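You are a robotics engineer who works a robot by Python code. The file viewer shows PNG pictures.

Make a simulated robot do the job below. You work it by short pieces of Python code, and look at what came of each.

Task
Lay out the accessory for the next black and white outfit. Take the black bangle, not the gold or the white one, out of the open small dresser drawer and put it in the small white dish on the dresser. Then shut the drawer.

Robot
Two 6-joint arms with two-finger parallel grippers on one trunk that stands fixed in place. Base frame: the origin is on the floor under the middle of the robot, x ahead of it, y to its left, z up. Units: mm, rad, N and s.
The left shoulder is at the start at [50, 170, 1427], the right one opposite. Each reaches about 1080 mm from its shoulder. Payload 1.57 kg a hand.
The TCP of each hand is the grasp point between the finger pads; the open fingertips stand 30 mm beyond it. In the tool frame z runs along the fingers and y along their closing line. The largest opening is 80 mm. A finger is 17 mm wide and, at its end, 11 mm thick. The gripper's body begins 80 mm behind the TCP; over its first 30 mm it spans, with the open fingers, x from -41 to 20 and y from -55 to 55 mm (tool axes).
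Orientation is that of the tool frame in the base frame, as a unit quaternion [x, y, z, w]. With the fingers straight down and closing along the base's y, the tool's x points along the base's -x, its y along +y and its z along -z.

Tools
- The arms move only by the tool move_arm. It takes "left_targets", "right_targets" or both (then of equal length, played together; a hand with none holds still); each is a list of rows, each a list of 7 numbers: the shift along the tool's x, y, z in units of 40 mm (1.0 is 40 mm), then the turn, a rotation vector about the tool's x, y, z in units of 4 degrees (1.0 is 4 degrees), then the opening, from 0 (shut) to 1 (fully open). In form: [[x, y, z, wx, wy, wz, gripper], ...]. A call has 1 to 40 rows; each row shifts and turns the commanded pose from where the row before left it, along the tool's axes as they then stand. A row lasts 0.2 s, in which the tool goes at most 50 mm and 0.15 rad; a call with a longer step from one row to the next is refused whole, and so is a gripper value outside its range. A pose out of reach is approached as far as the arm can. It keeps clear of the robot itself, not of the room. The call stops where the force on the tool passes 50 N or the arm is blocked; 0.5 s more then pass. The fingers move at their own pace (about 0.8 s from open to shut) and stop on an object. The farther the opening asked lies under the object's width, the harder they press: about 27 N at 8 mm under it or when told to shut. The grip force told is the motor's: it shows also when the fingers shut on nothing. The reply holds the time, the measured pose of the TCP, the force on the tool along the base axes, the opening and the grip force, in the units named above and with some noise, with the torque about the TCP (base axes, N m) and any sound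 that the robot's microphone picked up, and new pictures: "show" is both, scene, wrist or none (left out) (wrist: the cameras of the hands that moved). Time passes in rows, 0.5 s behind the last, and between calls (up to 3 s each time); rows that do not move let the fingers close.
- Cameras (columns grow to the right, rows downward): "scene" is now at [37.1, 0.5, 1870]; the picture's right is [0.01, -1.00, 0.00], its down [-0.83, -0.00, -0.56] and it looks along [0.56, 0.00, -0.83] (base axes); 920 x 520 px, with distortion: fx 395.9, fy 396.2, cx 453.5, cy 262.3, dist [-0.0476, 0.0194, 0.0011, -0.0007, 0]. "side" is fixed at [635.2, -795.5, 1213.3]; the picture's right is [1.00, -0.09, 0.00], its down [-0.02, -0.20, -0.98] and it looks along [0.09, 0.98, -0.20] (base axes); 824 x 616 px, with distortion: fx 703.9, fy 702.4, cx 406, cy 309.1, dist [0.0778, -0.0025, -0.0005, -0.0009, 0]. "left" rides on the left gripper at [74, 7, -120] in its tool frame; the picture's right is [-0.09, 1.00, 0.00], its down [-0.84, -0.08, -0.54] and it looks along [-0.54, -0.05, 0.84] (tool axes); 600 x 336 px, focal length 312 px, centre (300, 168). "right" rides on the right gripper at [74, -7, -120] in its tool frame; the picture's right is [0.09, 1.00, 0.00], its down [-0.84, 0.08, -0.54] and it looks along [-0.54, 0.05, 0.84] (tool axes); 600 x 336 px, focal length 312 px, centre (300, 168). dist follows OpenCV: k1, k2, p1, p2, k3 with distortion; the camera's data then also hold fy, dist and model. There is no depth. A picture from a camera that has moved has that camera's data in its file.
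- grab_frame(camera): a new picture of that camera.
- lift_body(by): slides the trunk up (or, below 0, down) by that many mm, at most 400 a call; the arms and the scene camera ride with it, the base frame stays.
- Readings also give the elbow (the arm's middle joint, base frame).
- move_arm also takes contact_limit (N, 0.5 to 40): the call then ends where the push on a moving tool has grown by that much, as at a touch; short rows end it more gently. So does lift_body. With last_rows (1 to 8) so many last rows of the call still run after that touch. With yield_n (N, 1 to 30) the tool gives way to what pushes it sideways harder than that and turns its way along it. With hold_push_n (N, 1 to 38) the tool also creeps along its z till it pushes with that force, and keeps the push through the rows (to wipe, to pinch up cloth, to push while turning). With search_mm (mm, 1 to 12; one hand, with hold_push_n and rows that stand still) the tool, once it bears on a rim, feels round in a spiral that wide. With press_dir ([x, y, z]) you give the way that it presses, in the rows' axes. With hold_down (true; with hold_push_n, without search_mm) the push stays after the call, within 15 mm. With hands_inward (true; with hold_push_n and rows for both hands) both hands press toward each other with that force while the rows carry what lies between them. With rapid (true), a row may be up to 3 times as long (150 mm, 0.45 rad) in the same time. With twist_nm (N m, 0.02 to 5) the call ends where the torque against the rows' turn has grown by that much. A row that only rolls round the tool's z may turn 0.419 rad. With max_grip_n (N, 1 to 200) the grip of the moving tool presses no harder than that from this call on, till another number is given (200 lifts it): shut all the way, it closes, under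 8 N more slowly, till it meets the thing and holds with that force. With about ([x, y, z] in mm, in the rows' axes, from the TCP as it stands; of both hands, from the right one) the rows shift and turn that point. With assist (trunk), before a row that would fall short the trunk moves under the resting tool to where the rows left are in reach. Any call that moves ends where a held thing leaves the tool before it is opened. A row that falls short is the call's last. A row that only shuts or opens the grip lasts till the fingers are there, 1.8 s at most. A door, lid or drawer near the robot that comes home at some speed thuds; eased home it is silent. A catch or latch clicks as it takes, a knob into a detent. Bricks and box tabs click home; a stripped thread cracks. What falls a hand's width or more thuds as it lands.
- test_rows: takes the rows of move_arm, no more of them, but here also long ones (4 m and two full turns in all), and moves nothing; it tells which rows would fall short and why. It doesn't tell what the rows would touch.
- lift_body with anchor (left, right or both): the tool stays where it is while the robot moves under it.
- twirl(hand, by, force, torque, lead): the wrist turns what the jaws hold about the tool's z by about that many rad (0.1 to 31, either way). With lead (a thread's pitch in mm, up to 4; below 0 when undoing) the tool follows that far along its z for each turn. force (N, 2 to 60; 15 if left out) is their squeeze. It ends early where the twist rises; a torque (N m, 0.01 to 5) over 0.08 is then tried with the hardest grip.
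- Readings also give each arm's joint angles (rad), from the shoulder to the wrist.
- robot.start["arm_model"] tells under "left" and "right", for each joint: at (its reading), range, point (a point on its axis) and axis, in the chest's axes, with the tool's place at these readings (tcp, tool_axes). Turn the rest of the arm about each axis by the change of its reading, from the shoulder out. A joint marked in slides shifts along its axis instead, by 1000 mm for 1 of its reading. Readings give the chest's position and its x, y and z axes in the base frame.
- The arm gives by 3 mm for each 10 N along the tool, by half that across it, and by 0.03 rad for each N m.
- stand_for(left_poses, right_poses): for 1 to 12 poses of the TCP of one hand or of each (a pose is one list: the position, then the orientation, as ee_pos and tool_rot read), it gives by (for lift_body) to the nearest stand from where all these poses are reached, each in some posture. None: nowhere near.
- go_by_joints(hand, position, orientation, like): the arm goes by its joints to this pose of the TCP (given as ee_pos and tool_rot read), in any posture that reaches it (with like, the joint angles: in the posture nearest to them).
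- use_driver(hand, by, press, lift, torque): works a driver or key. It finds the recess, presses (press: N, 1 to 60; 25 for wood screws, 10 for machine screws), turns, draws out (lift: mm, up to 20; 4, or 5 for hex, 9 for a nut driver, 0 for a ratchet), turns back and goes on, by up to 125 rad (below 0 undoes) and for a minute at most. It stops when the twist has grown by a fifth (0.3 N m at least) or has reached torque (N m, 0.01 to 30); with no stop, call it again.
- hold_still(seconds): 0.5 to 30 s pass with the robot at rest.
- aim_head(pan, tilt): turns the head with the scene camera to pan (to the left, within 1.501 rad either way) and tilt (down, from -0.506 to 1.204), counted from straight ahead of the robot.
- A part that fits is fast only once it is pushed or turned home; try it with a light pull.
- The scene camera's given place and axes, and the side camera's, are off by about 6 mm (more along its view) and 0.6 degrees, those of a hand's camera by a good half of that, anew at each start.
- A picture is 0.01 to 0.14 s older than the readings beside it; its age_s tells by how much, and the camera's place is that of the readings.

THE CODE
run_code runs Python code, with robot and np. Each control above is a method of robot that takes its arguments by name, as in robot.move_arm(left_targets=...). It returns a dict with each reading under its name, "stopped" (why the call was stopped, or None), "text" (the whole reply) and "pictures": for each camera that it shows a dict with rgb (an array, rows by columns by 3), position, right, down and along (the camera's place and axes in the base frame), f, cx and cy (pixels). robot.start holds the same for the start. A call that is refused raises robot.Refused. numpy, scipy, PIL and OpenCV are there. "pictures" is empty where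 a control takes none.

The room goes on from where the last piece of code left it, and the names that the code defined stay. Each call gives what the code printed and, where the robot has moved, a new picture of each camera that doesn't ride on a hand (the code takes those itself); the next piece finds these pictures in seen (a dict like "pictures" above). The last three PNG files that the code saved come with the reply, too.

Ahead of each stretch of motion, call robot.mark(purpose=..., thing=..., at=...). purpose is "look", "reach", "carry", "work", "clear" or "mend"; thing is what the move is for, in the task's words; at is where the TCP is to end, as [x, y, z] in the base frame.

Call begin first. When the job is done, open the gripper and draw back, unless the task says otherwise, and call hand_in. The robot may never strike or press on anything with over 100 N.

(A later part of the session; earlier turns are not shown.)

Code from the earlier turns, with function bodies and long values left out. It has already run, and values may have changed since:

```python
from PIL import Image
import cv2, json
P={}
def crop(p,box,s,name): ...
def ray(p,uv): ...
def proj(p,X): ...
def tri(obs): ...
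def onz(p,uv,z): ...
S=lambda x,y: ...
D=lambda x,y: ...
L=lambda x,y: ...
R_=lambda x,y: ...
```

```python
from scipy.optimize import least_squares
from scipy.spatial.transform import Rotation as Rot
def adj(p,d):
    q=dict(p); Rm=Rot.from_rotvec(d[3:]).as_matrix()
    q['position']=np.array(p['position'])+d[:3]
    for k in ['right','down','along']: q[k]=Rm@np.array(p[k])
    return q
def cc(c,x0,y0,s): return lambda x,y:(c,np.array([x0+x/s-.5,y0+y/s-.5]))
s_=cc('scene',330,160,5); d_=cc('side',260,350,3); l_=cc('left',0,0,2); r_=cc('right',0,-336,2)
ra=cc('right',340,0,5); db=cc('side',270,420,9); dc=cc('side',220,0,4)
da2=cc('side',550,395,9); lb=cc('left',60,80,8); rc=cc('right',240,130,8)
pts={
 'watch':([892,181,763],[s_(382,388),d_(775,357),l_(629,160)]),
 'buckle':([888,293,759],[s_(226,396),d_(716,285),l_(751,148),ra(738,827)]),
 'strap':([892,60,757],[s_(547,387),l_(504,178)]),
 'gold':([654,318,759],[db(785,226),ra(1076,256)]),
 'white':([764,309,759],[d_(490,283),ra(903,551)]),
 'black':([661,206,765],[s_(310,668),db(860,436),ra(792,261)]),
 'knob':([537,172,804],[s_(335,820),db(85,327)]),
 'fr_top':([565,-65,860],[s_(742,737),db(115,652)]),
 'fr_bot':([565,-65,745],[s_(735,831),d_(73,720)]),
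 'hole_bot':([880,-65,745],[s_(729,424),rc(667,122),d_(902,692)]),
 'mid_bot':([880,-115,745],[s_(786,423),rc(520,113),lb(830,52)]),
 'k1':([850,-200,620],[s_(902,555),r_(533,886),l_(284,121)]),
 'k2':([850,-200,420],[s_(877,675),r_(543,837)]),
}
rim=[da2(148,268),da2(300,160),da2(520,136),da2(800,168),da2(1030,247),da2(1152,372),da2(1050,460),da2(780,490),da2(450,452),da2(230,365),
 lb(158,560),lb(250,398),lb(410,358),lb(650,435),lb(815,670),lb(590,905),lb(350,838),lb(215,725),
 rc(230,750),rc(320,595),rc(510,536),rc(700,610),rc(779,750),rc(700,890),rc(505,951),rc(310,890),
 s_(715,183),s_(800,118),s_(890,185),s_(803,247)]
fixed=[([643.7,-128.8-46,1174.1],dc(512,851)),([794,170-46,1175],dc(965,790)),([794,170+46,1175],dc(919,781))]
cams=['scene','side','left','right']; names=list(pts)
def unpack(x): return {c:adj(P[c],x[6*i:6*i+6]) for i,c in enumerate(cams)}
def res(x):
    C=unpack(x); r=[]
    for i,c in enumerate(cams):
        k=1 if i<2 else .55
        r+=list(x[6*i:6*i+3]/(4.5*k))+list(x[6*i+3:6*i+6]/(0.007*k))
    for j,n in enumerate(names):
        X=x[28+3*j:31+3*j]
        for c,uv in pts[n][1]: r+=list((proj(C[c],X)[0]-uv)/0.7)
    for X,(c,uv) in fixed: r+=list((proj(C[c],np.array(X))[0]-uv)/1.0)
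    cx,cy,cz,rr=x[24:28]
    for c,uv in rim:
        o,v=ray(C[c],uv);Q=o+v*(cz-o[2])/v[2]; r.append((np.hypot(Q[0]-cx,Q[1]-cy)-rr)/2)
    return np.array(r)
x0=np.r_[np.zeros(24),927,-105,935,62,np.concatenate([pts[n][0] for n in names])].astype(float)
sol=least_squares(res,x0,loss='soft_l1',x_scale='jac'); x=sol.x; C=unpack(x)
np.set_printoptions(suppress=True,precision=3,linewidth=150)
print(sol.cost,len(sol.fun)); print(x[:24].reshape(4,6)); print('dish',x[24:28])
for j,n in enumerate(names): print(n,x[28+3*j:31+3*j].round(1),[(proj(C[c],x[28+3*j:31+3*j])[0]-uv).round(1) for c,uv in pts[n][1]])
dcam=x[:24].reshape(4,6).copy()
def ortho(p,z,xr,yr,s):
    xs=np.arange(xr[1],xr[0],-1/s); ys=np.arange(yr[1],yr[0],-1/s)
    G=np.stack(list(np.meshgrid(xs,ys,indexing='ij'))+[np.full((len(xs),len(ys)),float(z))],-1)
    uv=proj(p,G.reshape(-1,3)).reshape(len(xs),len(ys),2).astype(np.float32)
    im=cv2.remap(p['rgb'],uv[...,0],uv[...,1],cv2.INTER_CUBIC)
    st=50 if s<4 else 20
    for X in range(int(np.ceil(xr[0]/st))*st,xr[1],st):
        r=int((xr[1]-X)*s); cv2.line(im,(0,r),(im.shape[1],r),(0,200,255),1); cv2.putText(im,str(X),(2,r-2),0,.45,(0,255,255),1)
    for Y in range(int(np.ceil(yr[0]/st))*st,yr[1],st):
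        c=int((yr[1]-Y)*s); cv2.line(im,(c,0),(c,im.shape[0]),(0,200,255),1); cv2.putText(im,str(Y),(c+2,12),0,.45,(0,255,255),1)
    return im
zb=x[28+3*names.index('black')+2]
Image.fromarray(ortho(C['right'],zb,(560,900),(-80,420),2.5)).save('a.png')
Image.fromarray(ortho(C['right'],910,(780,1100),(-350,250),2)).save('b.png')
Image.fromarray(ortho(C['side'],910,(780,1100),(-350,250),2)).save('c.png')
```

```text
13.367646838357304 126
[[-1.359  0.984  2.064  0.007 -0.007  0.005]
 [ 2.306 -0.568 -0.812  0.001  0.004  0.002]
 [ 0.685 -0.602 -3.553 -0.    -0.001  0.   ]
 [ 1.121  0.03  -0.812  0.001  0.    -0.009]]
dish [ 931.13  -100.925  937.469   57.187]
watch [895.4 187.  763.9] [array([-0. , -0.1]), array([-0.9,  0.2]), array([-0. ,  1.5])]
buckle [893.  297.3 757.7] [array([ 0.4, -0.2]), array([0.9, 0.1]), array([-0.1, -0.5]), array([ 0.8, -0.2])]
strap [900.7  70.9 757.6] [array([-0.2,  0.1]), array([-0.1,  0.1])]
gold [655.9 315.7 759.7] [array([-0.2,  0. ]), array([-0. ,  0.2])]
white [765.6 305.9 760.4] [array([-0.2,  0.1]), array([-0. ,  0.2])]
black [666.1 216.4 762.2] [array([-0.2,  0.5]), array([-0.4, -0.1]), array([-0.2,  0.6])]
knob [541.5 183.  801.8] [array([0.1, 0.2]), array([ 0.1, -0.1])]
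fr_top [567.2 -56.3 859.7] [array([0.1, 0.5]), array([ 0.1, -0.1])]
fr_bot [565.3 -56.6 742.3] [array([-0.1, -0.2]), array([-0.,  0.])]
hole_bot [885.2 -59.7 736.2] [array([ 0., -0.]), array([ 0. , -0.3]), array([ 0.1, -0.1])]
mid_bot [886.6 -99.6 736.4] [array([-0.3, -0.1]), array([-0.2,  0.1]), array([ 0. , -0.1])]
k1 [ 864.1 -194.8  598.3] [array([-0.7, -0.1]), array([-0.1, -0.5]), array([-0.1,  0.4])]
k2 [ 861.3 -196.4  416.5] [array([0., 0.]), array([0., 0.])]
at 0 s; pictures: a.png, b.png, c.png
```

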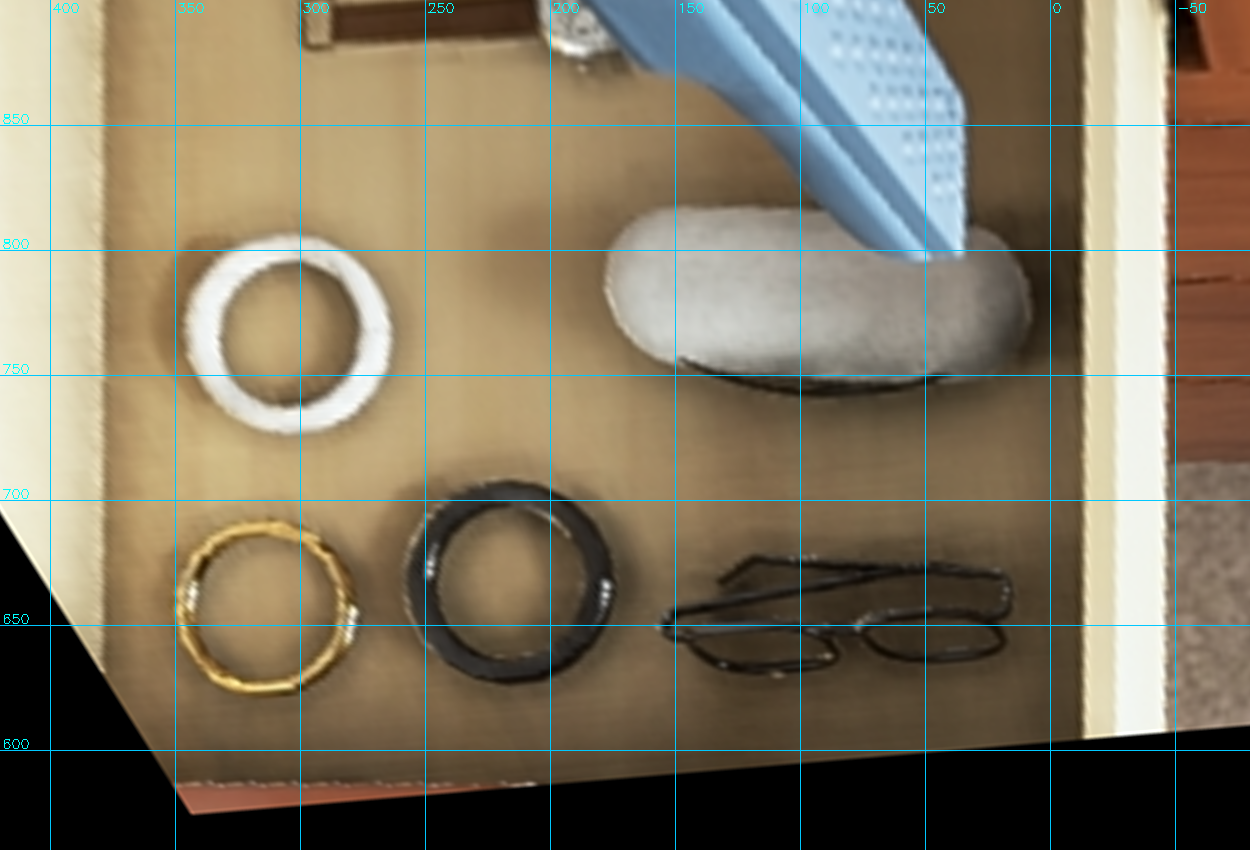

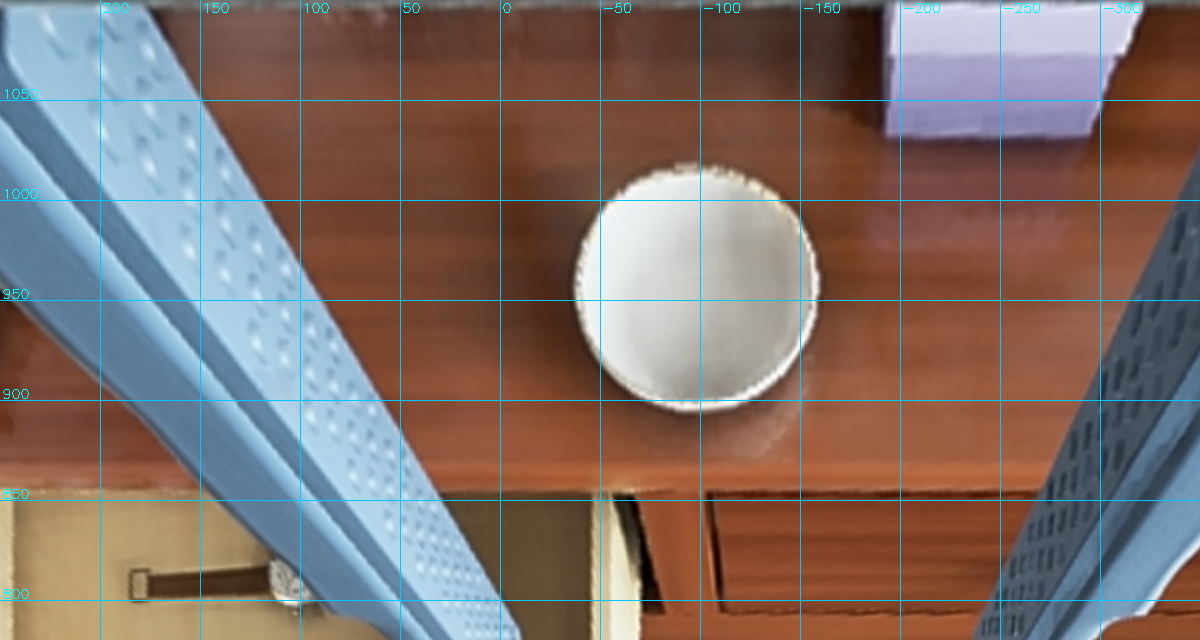

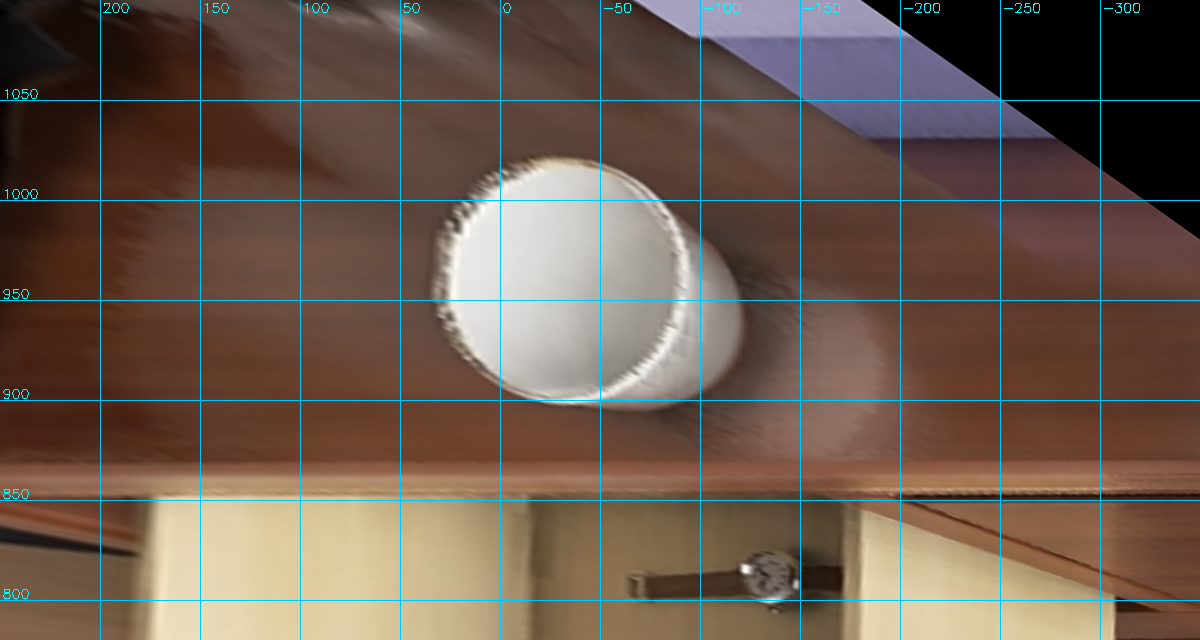

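```python
R0=Rot.from_quat([0,1,0,0])
def ori(yaw,pitch=0):  # pitch leans the fingers toward +x
    return Rot.from_euler('y',-pitch,degrees=True)*Rot.from_euler('z',yaw,degrees=True)*R0
def pose(r,h): return np.array(r[h+'_ee_pos'],float),Rot.from_quat(r[h+'_tool_rot'])
def to_rows(p,Rm,way):
    rows=[]
    for q,Rq,g in way:
        rows.append([*map(float,Rm.inv().apply(q-p)/40),*map(float,np.degrees((Rm.inv()*Rq).as_rotvec())/4),float(g)]); p,Rm=q,Rq
    return rows
def ease(n): t=np.arange(1,n+1)/n; return t*t*(3-2*t)
WR=220.
def glide(r,h,xy,R1,g0,g1,n,via=None):
    p,Ra=pose(r,h); w0=p-WR*Ra.apply([0,0,1])
    w1=np.r_[np.array(xy)-WR*R1.apply([0,0,1])[:2],w0[2]]
    wv=(w0+w1)/2 if via is None else np.r_[via,w0[2]]
    rv=(Ra.inv()*R1).as_rotvec(); way=[]
    for s in ease(n):
        Rs=Ra*Rot.from_rotvec(rv*s); w=(1-s)**2*w0+2*s*(1-s)*wv+s*s*w1
        way.append((w+WR*Rs.apply([0,0,1]),Rs,g0+(g1-g0)*s))
    return to_rows(p,Ra,way)
st=robot.start
ring=np.array([666.5,216.,762.]); az=np.radians(-60)
gp=ring[:2]+35.5*np.array([np.cos(az),np.sin(az)])
rr=glide(st,'right',gp,ori(30),1,.4,14); lr=glide(st,'left',[457,424],pose(st,'left')[1],1,1,14)
t=robot.test_rows(left_targets=lr,right_targets=rr); print(t['text'])
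if 'short' not in t['text'] or 'no row' in t['text'].lower():
    robot.mark(purpose='reach',thing='black bangle',at=[float(gp[0]),float(gp[1]),789.])
    r=robot.move_arm(left_targets=lr,right_targets=rr,show='wrist'); print(r['text'])
    H1=r['pictures']['right']; r1=r
    Image.fromarray(H1['rgb']).resize((1200,672),Image.BICUBIC).save('a.png')
    if r['stopped'] is None and np.linalg.norm(pose(r,'right')[0][:2]-gp)<5:
        r=robot.lift_body(by=-350); print(r['text']); r2=r
        H2=robot.grab_frame(camera='right')['pictures']['right']
        Image.fromarray(H2['rgb']).resize((1200,672),Image.BICUBIC).save('b.png')
```

```text
every row is in reach
t: 3.5
left_ee_pos: [455.9, 426.9, 1205.0]
left_tool_rot: [0.0, 1.0, -0.001, -0.001]
left_ft_force: [-0.2, -0.5, -0.2]
left_moment: [0.02, -0.02, 0.0]
left_opening: 80.2
left_grasp_force: 0.0
left_joint angles: [0.562, 0.0, 0.021, 0.058, 0.0, -1.573, -0.562]
left_elbow: [372.3, 372.0, 1427.8]
right_ee_pos: [684.6, 184.6, 1204.8]
right_tool_rot: [-0.256, 0.967, 0.0, 0.001]
right_ft_force: [-0.6, 0.7, 0.0]
right_moment: [0.01, 0.0, -0.02]
right_opening: 31.2
right_grasp_force: 0.0
right_joint angles: [-0.511, 0.0, 0.162, 0.162, 0.0, -1.569, -0.007]
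right_elbow: [594.2, 135.2, 1427.3]
left joints allow a turn about the tool's z of: [2.443, -3.491]
right joints allow a turn about the tool's z of: [2.967, -2.967]
trunk travel left (down, up): [-932.0, 38.0]
chest position: [2.6, 2.5, 1425.6]
chest axes: [[1.0, 0.0001, -0.0011], [-0.0001, 1.0, -0.0009], [0.0011, 0.0009, 1.0]]
head pan, tilt: [0.005, 0.979]
t: 7.7
left_ee_pos: [457.0, 426.6, 854.6]
left_tool_rot: [0.0, 1.0, -0.001, -0.001]
left_ft_force: [0.1, 0.0, 0.2]
left_moment: [-0.02, 0.02, 0.03]
left_opening: 80.2
left_grasp_force: 0.0
left_joint angles: [0.56, 0.0, 0.021, 0.058, 0.0, -1.573, -0.56]
left_elbow: [374.9, 371.4, 1078.9]
right_ee_pos: [683.3, 185.1, 855.3]
right_tool_rot: [-0.261, 0.965, 0.0, -0.001]
right_ft_force: [0.2, 0.0, -0.2]
right_moment: [0.0, -0.01, 0.01]
right_opening: 31.2
right_grasp_force: 0.0
right_joint angles: [-0.511, 0.0, 0.162, 0.162, 0.0, -1.571, -0.016]
right_elbow: [595.6, 135.6, 1075.9]
trunk travel left (down, up): [-582.0, 388.0]
chest position: [1.6, 1.0, 1075.2]
chest axes: [[1.0, 0.0, -0.0012], [0.0, 1.0, -0.0009], [0.0012, 0.0009, 1.0]]
head pan, tilt: [0.005, 0.979]
at 8 s; pictures: scene, side, a.png, b.png
```

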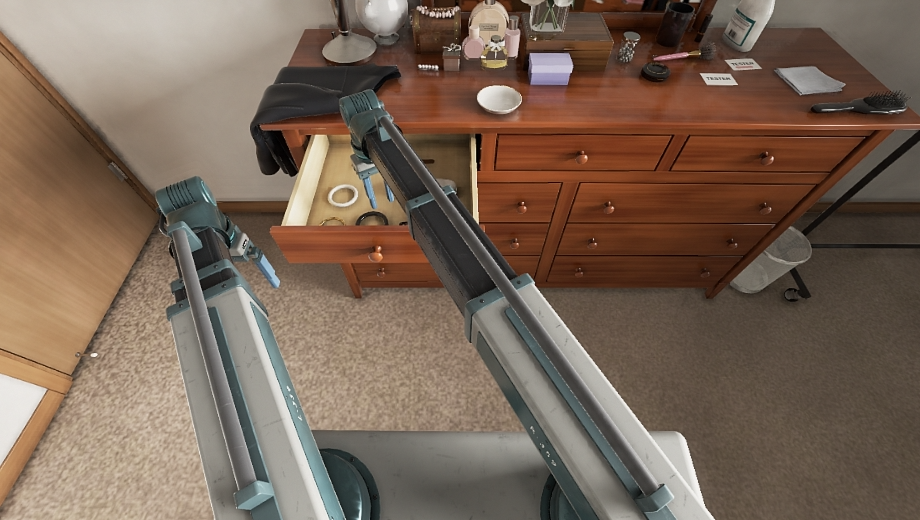

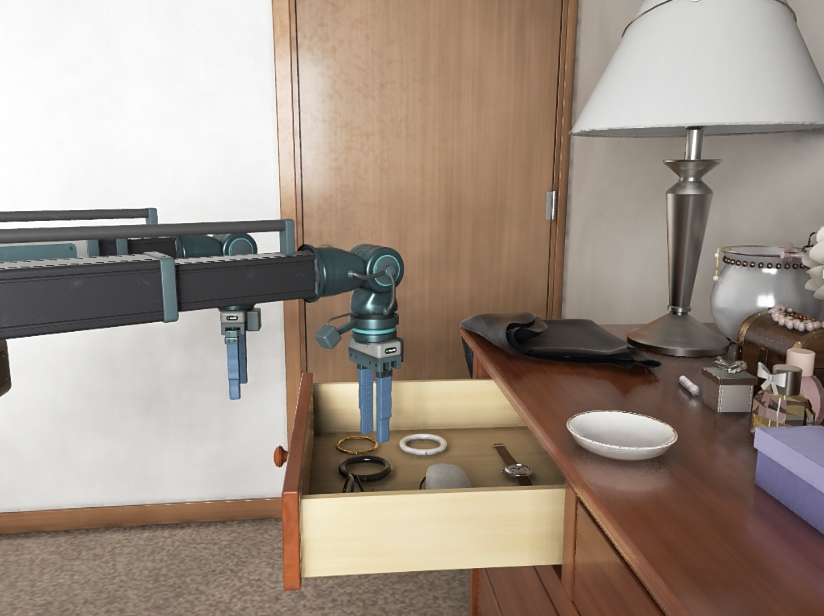

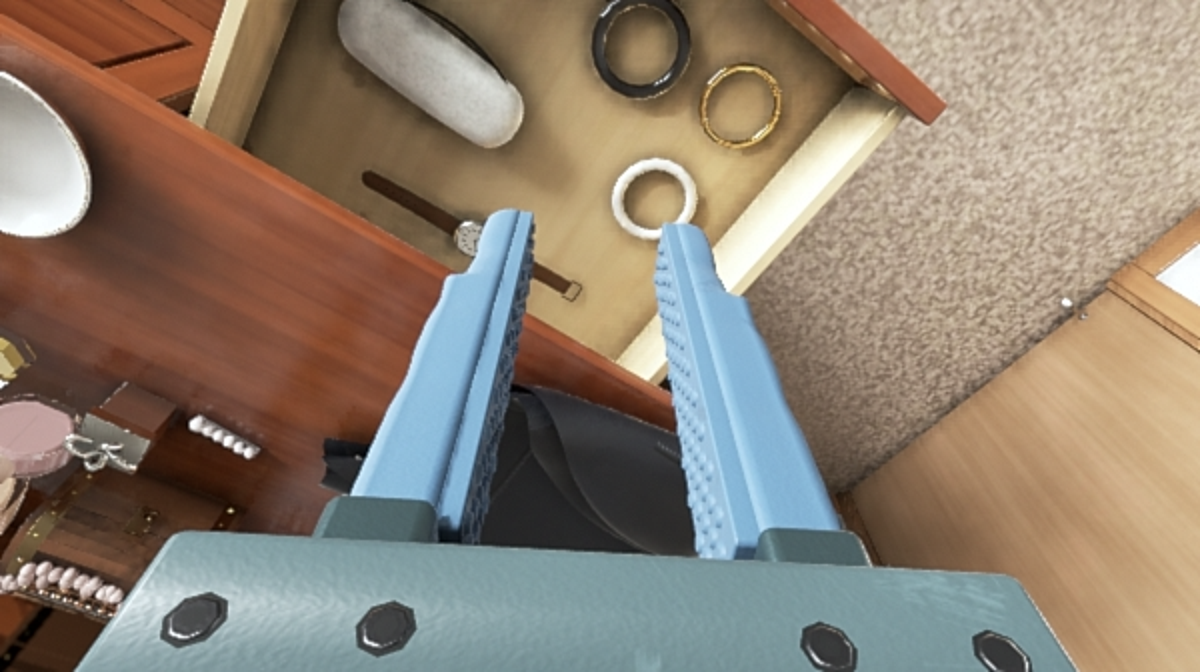

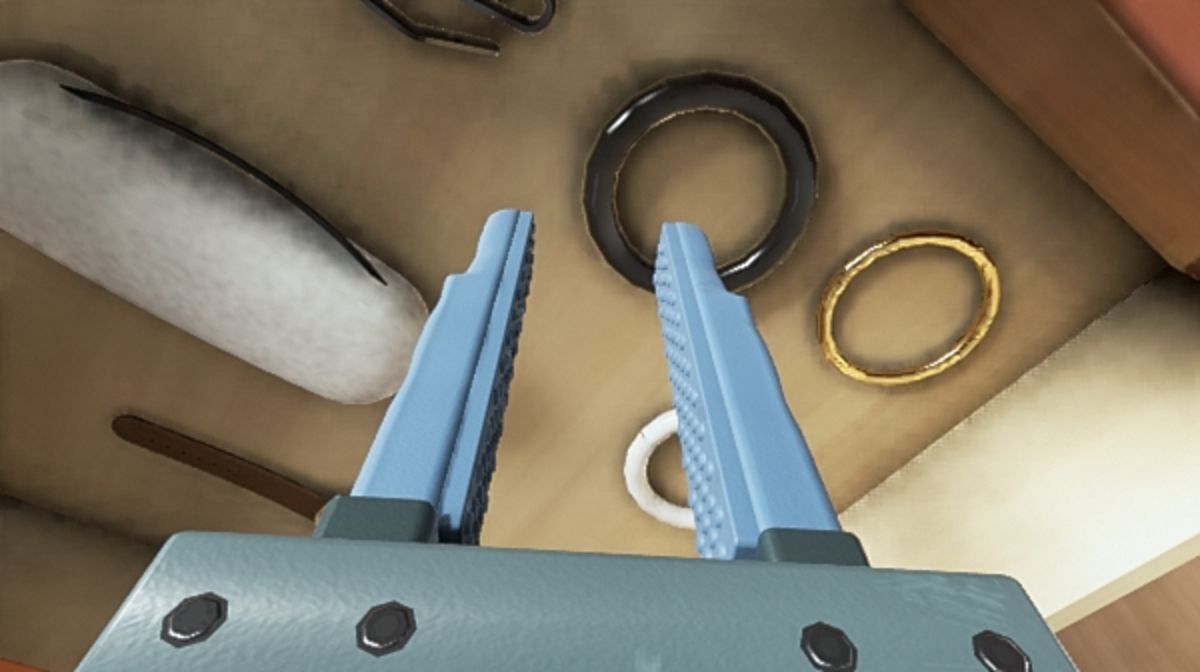

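```python
def basis(p): return np.array([p['right'],p['down'],p['along']]).T
def adjc(p,c,d):
    M=basis(p)@basis(P[c]).T
    return adj(p,np.r_[M@d[:3],M@d[3:]])
V={'H1':(H1,'right'),'H2':(H2,'right'),'S2':(seen['scene'],'scene'),'D2':(seen['side'],'side')}
def unpack(x):
    C={c:adj(P[c],x[6*i:6*i+6]) for i,c in enumerate(cams)}
    for n,(p,c) in V.items(): i=cams.index(c); C[n]=adjc(p,c,x[6*i:6*i+6])
    return C
h1=cc('H1',0,0,2);h2=cc('H2',0,0,2)
pts['black'][1].extend([h1(641,46)]); pts['gold'][1].extend([h1(741,107),h2(907,311)]); pts['white'][1].append(h1(654,200))
pts['buckle'][1].append(h1(572,291)); pts['strap'][1].extend([h1(362,176),h2(112,423)])
sol=least_squares(res,x,loss='soft_l1',x_scale='jac'); x=sol.x; C=unpack(x)
print(sol.cost,len(sol.fun)); print(x[:24].reshape(4,6)); print('dish',x[24:28])
for j,n in enumerate(names): print(n,x[28+3*j:31+3*j].round(1),[(proj(C[c],x[28+3*j:31+3*j])[0]-uv).round(1) for c,uv in pts[n][1]])
zb=x[28+3*names.index('black')+2]
im=ortho(C['H2'],zb,(600,760),(120,300),6)
p,Ra=pose(r2,'right')
for sg in (1,-1):
    q=np.array([p+Ra.apply([a,sg*b,0]) for a,b in [(-8.5,15.6),(8.5,15.6),(8.5,26.6),(-8.5,26.6)]])
    cv2.polylines(im,[np.c_[(300-q[:,1])*6,(760-q[:,0])*6].astype(np.int32)],True,(255,0,0),2)
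    print(proj(C['H2'],p+Ra.apply([8.5,sg*15.6,30]))*2+1,proj(H2,p+Ra.apply([8.5,sg*15.6,30]))*2+1, proj(C['side'],p+Ra.apply([0,sg*20,30])))
Image.fromarray(im).save('a.png')
crop(seen['side'],(320,400,440,500),9,'b.png')
```

```text
19.722313121045083 140
[[ 0.55   1.127 -0.453  0.009 -0.009  0.004]
 [ 0.589  4.526 -1.576  0.001 -0.001 -0.001]
 [ 2.273 -0.821 -4.459  0.    -0.002 -0.001]
 [ 4.561  2.371 -1.862  0.004  0.001 -0.012]]
dish [931.316 -99.377 939.347  56.89 ]
watch [896.9 186.8 766.7] [array([ 0.2, -0.1]), array([-1.1,  0.2]), array([0.1, 1.6])]
buckle [894.8 295.9 761. ] [array([ 0.9, -0.3]), array([ 0.8, -0. ]), array([-0.3, -0.3]), array([ 0.4, -0.2]), array([0.6, 0.1])]
strap [903.2  70.7 758. ] [array([0.2, 0.2]), array([-0.1,  0.4]), array([ 1. , -0.1]), array([-0.1,  0. ])]
gold [659.4 317.8 760.6] [array([-0.1,  0.1]), array([-0.1, -0.1]), array([ 0.3, -0.5]), array([-0.1,  0.3])]
white [768.8 305.9 762.9] [array([ 0.1, -0.1]), array([-0.4,  0.2]), array([ 0.5, -0.2])]
black [669.3 217.3 764. ] [array([-0.2,  0.4]), array([-0.2, -0.2]), array([-0.7,  0.5]), array([ 0.4, -0.1])]
knob [544.6 184.2 802.7] [array([0.1, 0.2]), array([ 0.1, -0. ])]
fr_top [569.4 -54.7 860.7] [array([0.1, 0.5]), array([ 0.1, -0.1])]
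fr_bot [568.  -54.7 743.7] [array([-0.1, -0.3]), array([-0.1,  0. ])]
hole_bot [886.6 -57.7 738.4] [array([-0.2, -0.1]), array([-0.1, -0.2]), array([ 0.1, -0. ])]
mid_bot [887.  -97.6 740. ] [array([-0.4, -0.2]), array([-0.4,  0.2]), array([ 0.1, -0.3])]
k1 [ 864.5 -191.8  602.7] [array([-0.8, -0.2]), array([-0.3, -0.3]), array([-0. ,  0.1])]
k2 [ 860.3 -192.7  424.4] [array([-0.1, -0. ]), array([-0.1, -0. ])]
[[661.424 226.15 ]] [[666.428 240.477]] [[367.466 432.984]]
[[538.717 217.076]] [[547.016 230.203]] [[382.459 441.308]]
at 8 s; pictures: a.png, b.png
```

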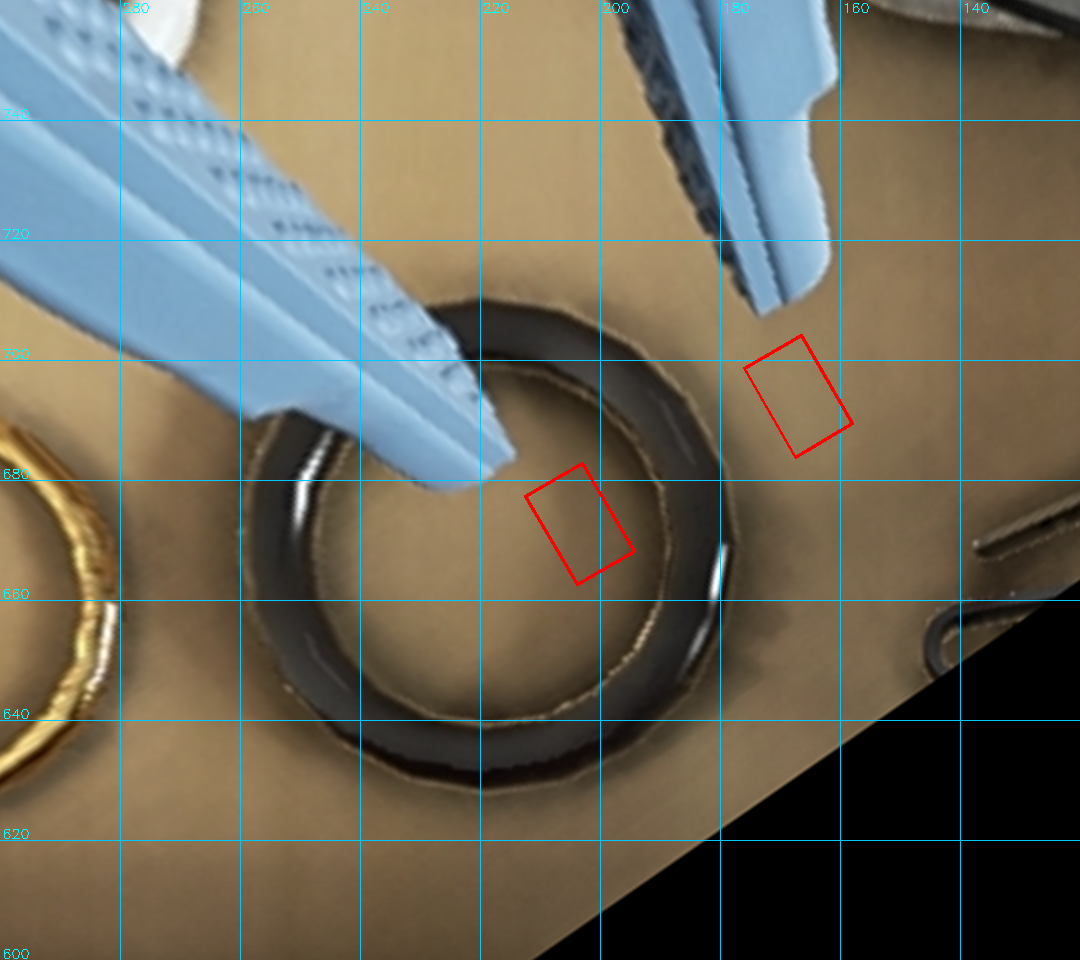

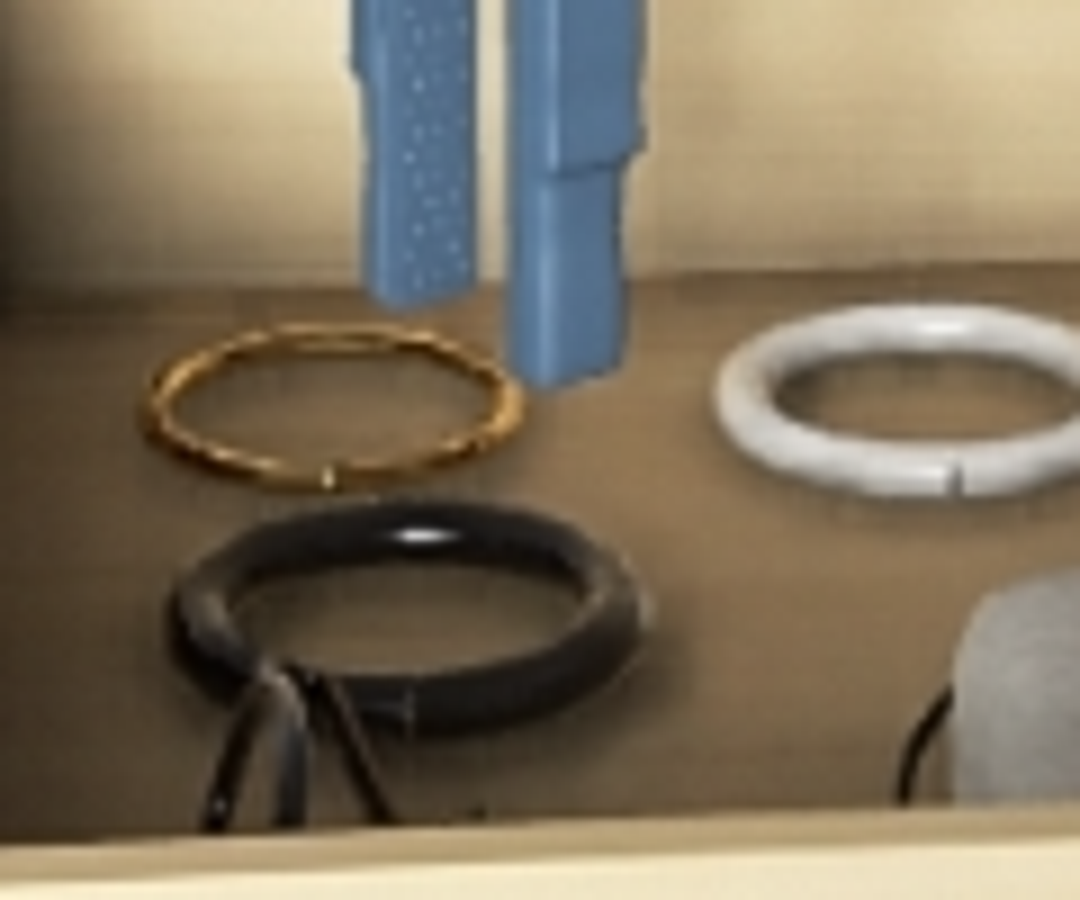

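```python
robot.mark(purpose='reach',thing='black bangle',at=[686.,187.,790.])
r=robot.lift_body(by=-65.5,contact_limit=3); print(r['text']); r3=r
H3=robot.grab_frame(camera='right')['pictures']['right']
crop(H3,(200,40,480,220),4,'a.png')
crop(robot.grab_frame(camera='side')['pictures']['side'],(320,400,440,500),9,'b.png')
```

```text
t: 12.3
left_ee_pos: [457.0, 425.6, 790.0]
left_tool_rot: [0.0, 1.0, -0.001, -0.001]
left_ft_force: [0.6, 0.7, -0.2]
left_moment: [0.03, -0.04, 0.02]
left_opening: 80.2
left_grasp_force: 0.0
left_joint angles: [0.56, 0.0, 0.021, 0.058, 0.0, -1.573, -0.56]
left_elbow: [370.8, 371.8, 1009.1]
right_ee_pos: [682.5, 185.7, 789.5]
right_tool_rot: [-0.261, 0.965, 0.0, -0.001]
right_ft_force: [0.2, 0.7, -0.6]
right_moment: [-0.01, 0.02, -0.01]
right_opening: 31.2
right_grasp_force: 0.0
right_joint angles: [-0.511, 0.0, 0.162, 0.162, 0.0, -1.571, -0.016]
right_elbow: [593.9, 138.4, 1011.2]
trunk travel left (down, up): [-516.0, 454.0]
chest position: [0.6, 0.1, 1010.8]
chest axes: [[1.0, 0.0, -0.0011], [0.0, 1.0, -0.0009], [0.0011, 0.0009, 1.0]]
head pan, tilt: [0.005, 0.979]
at 12 s; pictures: scene, side, a.png, b.png
```

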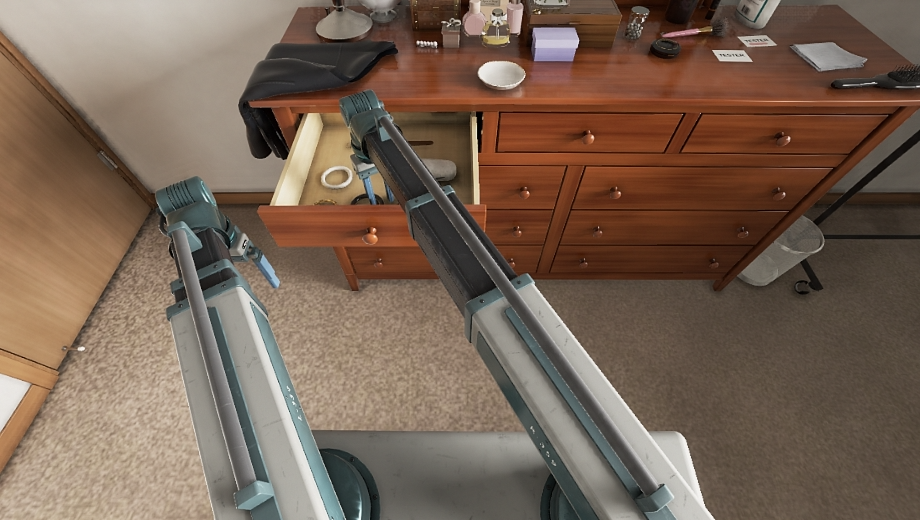

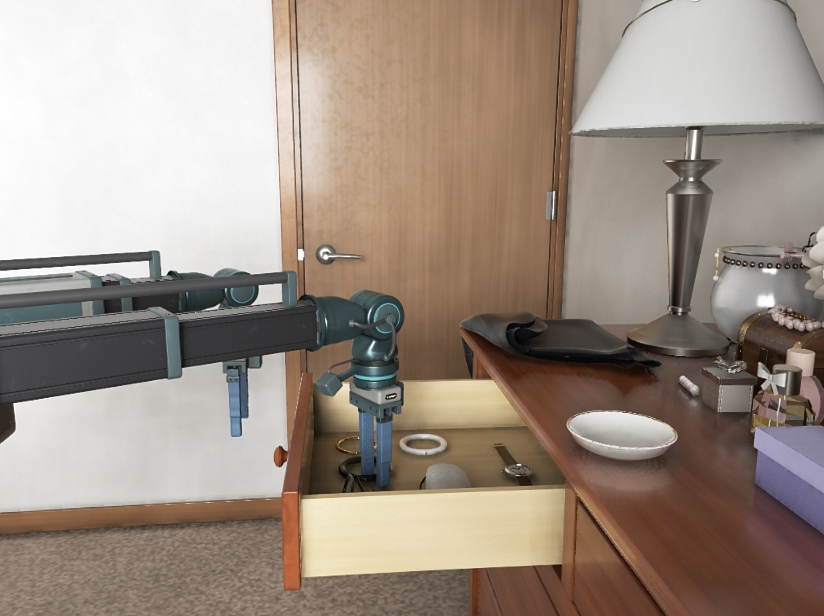

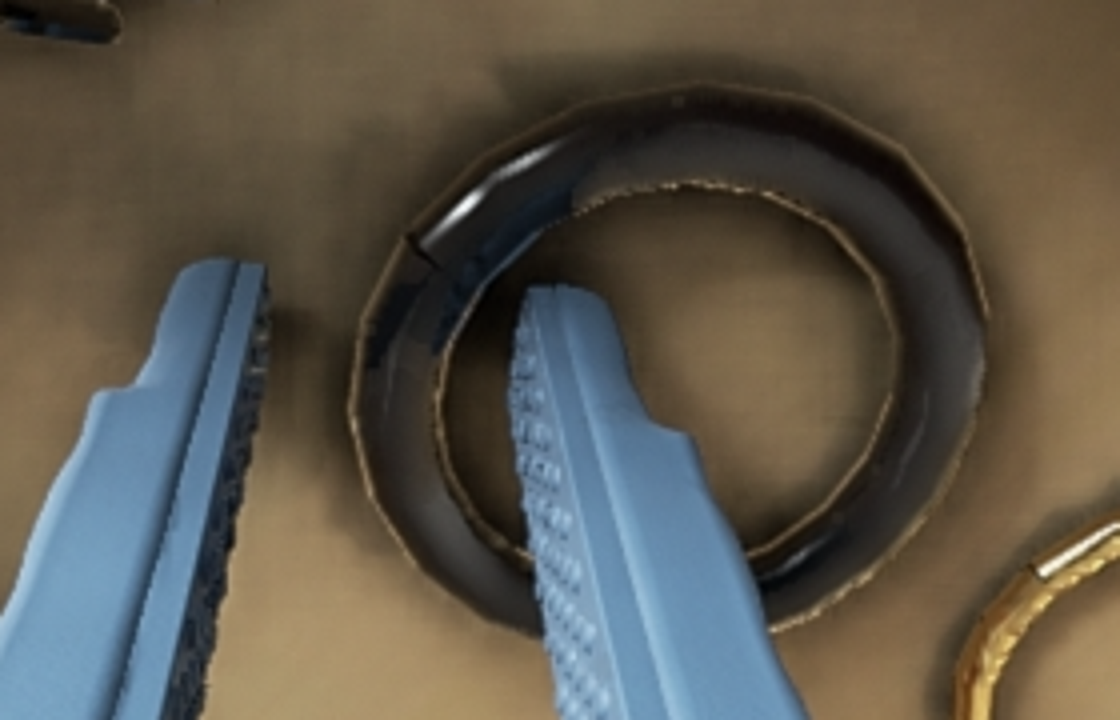

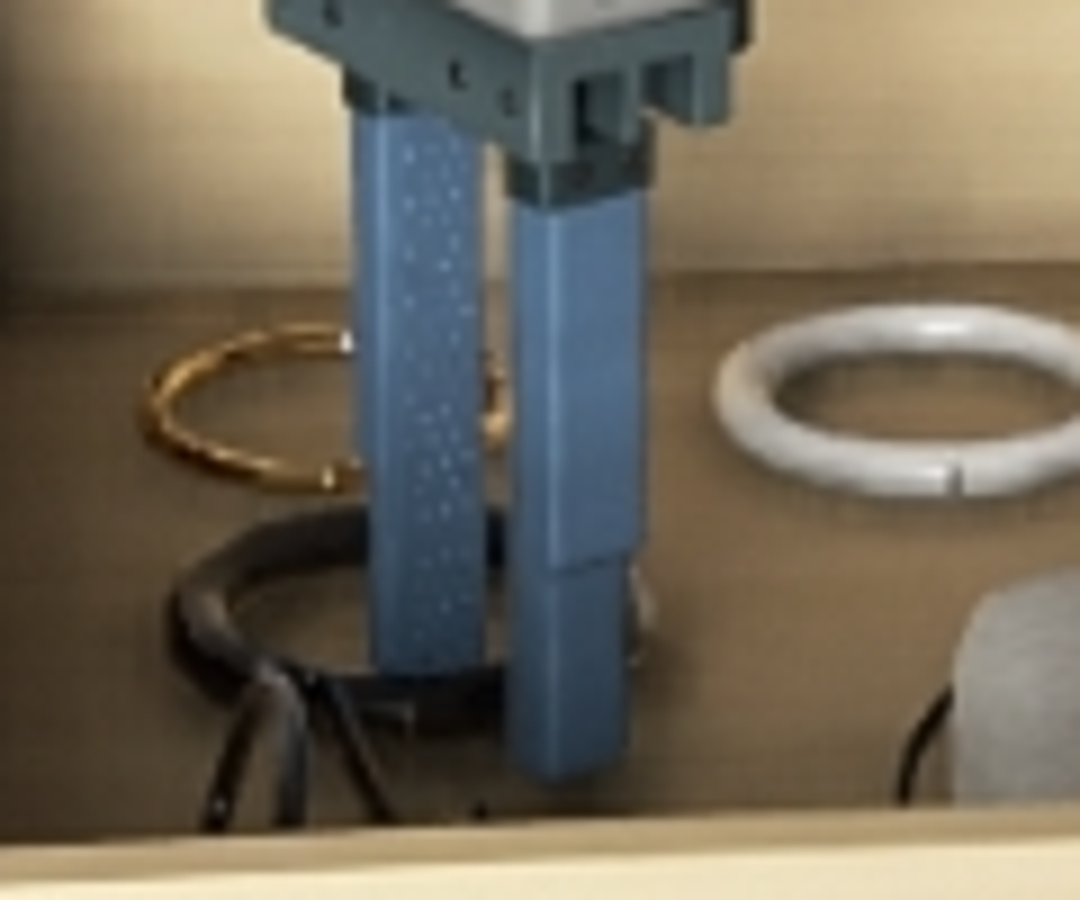

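```python
V['H3']=(H3,'right'); h3=cc('H3',200,40,4)
sil=[h3(349,412),h3(407,234),h3(555,112),h3(720,83),h3(905,147),h3(990,315),h3(955,462),h3(780,632),h3(420,570),
     h3(443,420),h3(485,290),h3(700,190),h3(830,225),h3(893,345),h3(850,480),h3(480,520),
     h2(582,190),h2(610,116),h2(705,70),h2(790,105),h2(818,175),h2(790,255),h2(620,273),h2(618,190),h2(705,112),h2(783,180),h2(750,247),
     h1(590,45),h1(691,45),h1(641,100)]
tips=[(pose(r3,'right'),[7.5,15.6,30],h3(530,287)),(pose(r3,'right'),[7.5,-15.6,30],h3(266,265))]
d3=cc('side',320,400,9)
tips+=[(pose(r3,'right'),[0,-23,30],d3(585,775)),(pose(r2,'right'),[0,-23,30],d3(583,380))]
th=np.linspace(0,2*np.pi,1500); U=np.c_[np.cos(th),np.sin(th),0*th]; jb=28+3*names.index('black')
def res2(y):
    r=list(res(y[:-2])); C=unpack(y); Q=y[jb:jb+3]+y[-2]*U
    for c,uv in sil:
        o,v=ray(C[c],uv); d=np.linalg.norm(np.cross(Q-o,v),axis=1).min(); r.append((d-y[-1])/(np.linalg.norm(Q[0]-o)/312*.7))
    for (p,Ra),off,(c,uv) in tips: r+=list((proj(C[c],p+Ra.apply(off))[0]-uv)/1.2)
    return np.array(r)
s2=least_squares(res2,np.r_[x,35.5,5.5],loss='soft_l1',x_scale='jac',diff_step=None); y=s2.x; C=unpack(y)
print(s2.cost,len(s2.fun),y[jb:jb+3],y[-2:],y[24:28]); print(y[:24].reshape(4,6))
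for j,n in enumerate(names): print(n,y[28+3*j:31+3*j].round(1))
p,Ra=pose(r3,'right'); print('ring in tool',Ra.inv().apply(y[jb:jb+3]-p))
```

```text
33.80054299014314 178 [669.293 219.471 764.027] [34.987  5.812] [931.39  -97.194 938.75   56.829]
[[ 0.669  1.217 -0.634  0.01  -0.008  0.005]
 [ 0.53   6.089 -1.673  0.001  0.    -0.001]
 [ 2.231  0.331 -4.912  0.002 -0.002 -0.   ]
 [ 6.342  3.134 -3.021  0.005  0.003 -0.01 ]]
watch [896.8 189.1 766.2]
buckle [894.5 298.1 760.4]
strap [903.3  73.1 756.8]
gold [659.4 319.  760.5]
white [768.4 307.7 762.6]
black [669.3 219.5 764. ]
knob [544.3 186.2 802.7]
fr_top [569.2 -52.7 860.6]
fr_bot [567.6 -52.6 743.5]
hole_bot [886.5 -55.4 737.7]
mid_bot [887.2 -95.2 739.5]
k1 [ 864.7 -189.1  602.2]
k2 [ 860.8 -189.8  423. ]
ring in tool [-5.665 35.811 25.481]
at 12 s; pictures: none, as the robot has not moved
```

```python
r=robot.move_arm(right_targets=[[-4.5/40,0.5/40,0,0,0,0,0.25],[0,0,0,0,0,0,0],[0,0,0,0,0,0,0]],max_grip_n=15,show='wrist'); print(r['text']); r4=r
H4=r['pictures']['right']; crop(H4,(200,40,480,220),4,'a.png')
```

```text
t: 14.0
left_ee_pos: [457.0, 425.6, 790.0]
left_tool_rot: [0.0, 1.0, -0.001, -0.001]
left_ft_force: [0.4, 0.3, -0.2]
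left_mean force: [-0.03, -0.44, -0.03]
left_moment: [0.03, 0.0, 0.02]
left_opening: 80.2
left_grasp_force: 0.1
left_joint angles: [0.56, 0.0, 0.021, 0.058, 0.0, -1.573, -0.56]
left_elbow: [370.8, 371.8, 1009.1]
right_ee_pos: [687.0, 187.1, 790.1]
right_tool_rot: [-0.261, 0.965, 0.001, 0.0]
right_ft_force: [0.0, -0.2, 0.5]
right_mean force: [-0.03, -0.78, 0.62]
right_moment: [-0.01, 0.02, 0.02]
right_opening: 13.8
right_grasp_force: 14.2
right_joint angles: [-0.51, 0.0, 0.164, 0.164, 0.002, -1.567, -0.017]
right_elbow: [597.2, 138.3, 1010.5]
right joints allow a turn about the tool's z of: [2.967, -2.967]
trunk travel left (down, up): [-516.0, 454.0]
chest position: [0.6, 0.1, 1010.9]
chest axes: [[1.0, 0.0, -0.0011], [0.0, 1.0, -0.0009], [0.0011, 0.0009, 1.0]]
head pan, tilt: [0.005, 0.979]
at 14 s; pictures: scene, side, a.png
```

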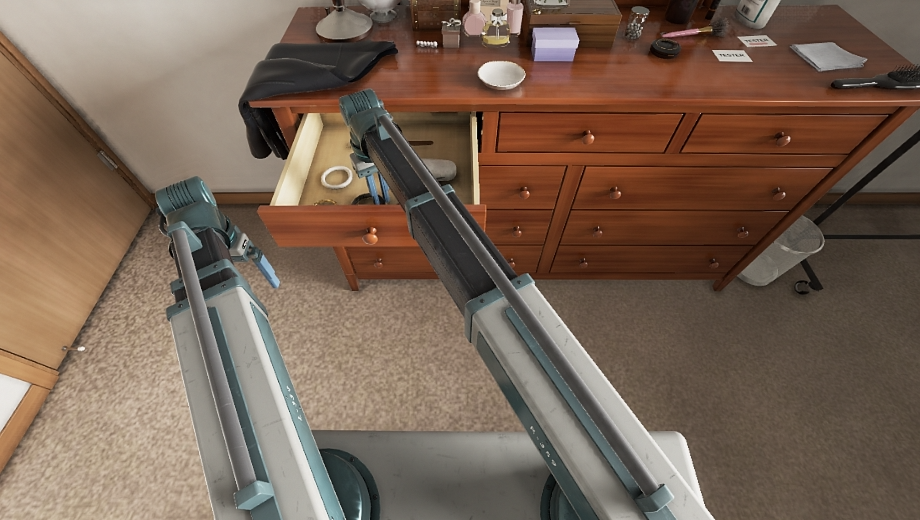

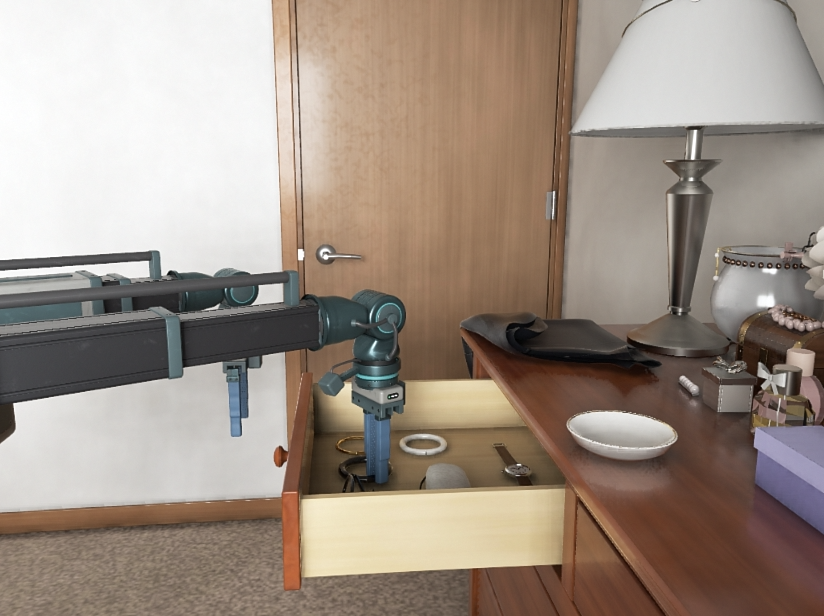

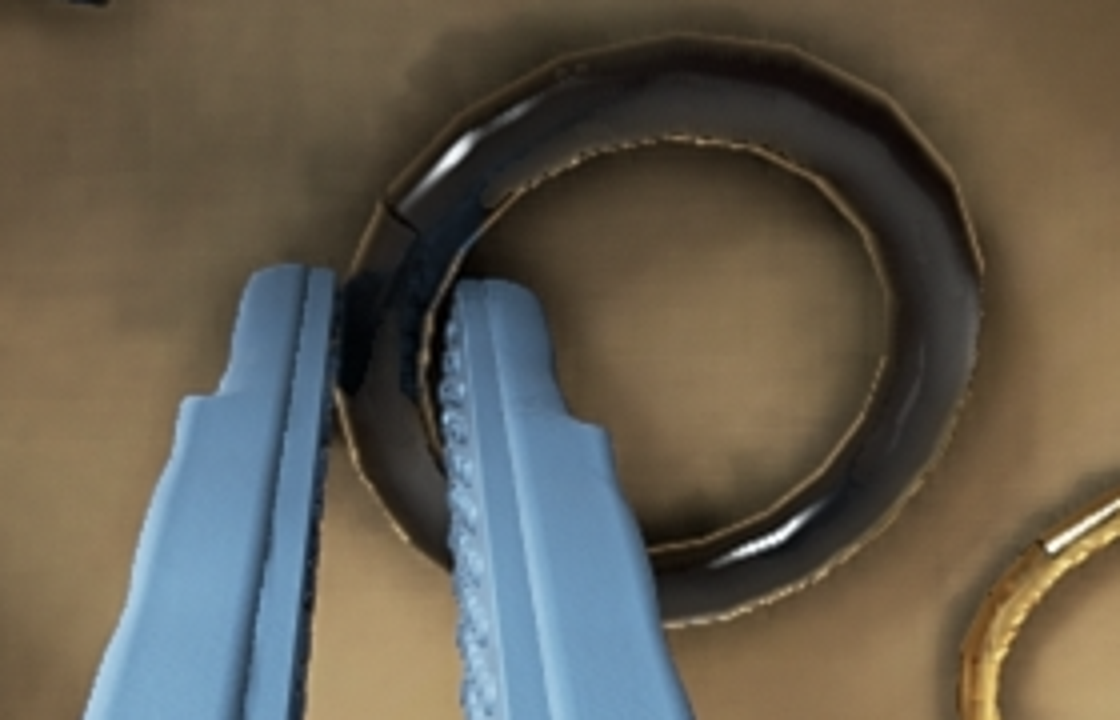

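```python
robot.mark(purpose='carry',thing='black bangle',at=[927.,-128.,958.])
r=robot.lift_body(by=208); print(r['text']); r5=r
H5=robot.grab_frame(camera='right')['pictures']['right']; Image.fromarray(H5['rgb']).resize((1200,672),Image.BICUBIC).save('a.png')
crop(robot.grab_frame(camera='side')['pictures']['side'],(300,280,480,500),5,'b.png')
```

```text
t: 16.9
left_ee_pos: [457.5, 425.9, 998.2]
left_tool_rot: [0.0, 1.0, -0.001, -0.001]
left_ft_force: [0.0, -0.8, 0.1]
left_moment: [-0.01, 0.01, -0.01]
left_opening: 80.2
left_grasp_force: 0.0
left_joint angles: [0.56, 0.0, 0.023, 0.058, 0.0, -1.573, -0.56]
left_elbow: [370.8, 370.7, 1215.9]
right_ee_pos: [687.9, 187.0, 997.1]
right_tool_rot: [-0.261, 0.965, 0.001, 0.0]
right_ft_force: [-0.6, 0.6, -1.2]
right_moment: [-0.02, -0.02, 0.0]
right_opening: 13.8
right_grasp_force: 13.4
right_joint angles: [-0.51, 0.0, 0.164, 0.164, 0.002, -1.567, -0.017]
right_elbow: [597.3, 137.3, 1219.3]
trunk travel left (down, up): [-724.0, 246.0]
chest position: [1.8, 1.4, 1219.5]
chest axes: [[1.0, 0.0, -0.0012], [0.0, 1.0, -0.0009], [0.0012, 0.0009, 1.0]]
head pan, tilt: [0.005, 0.979]
at 17 s; pictures: scene, side, a.png, b.png
```

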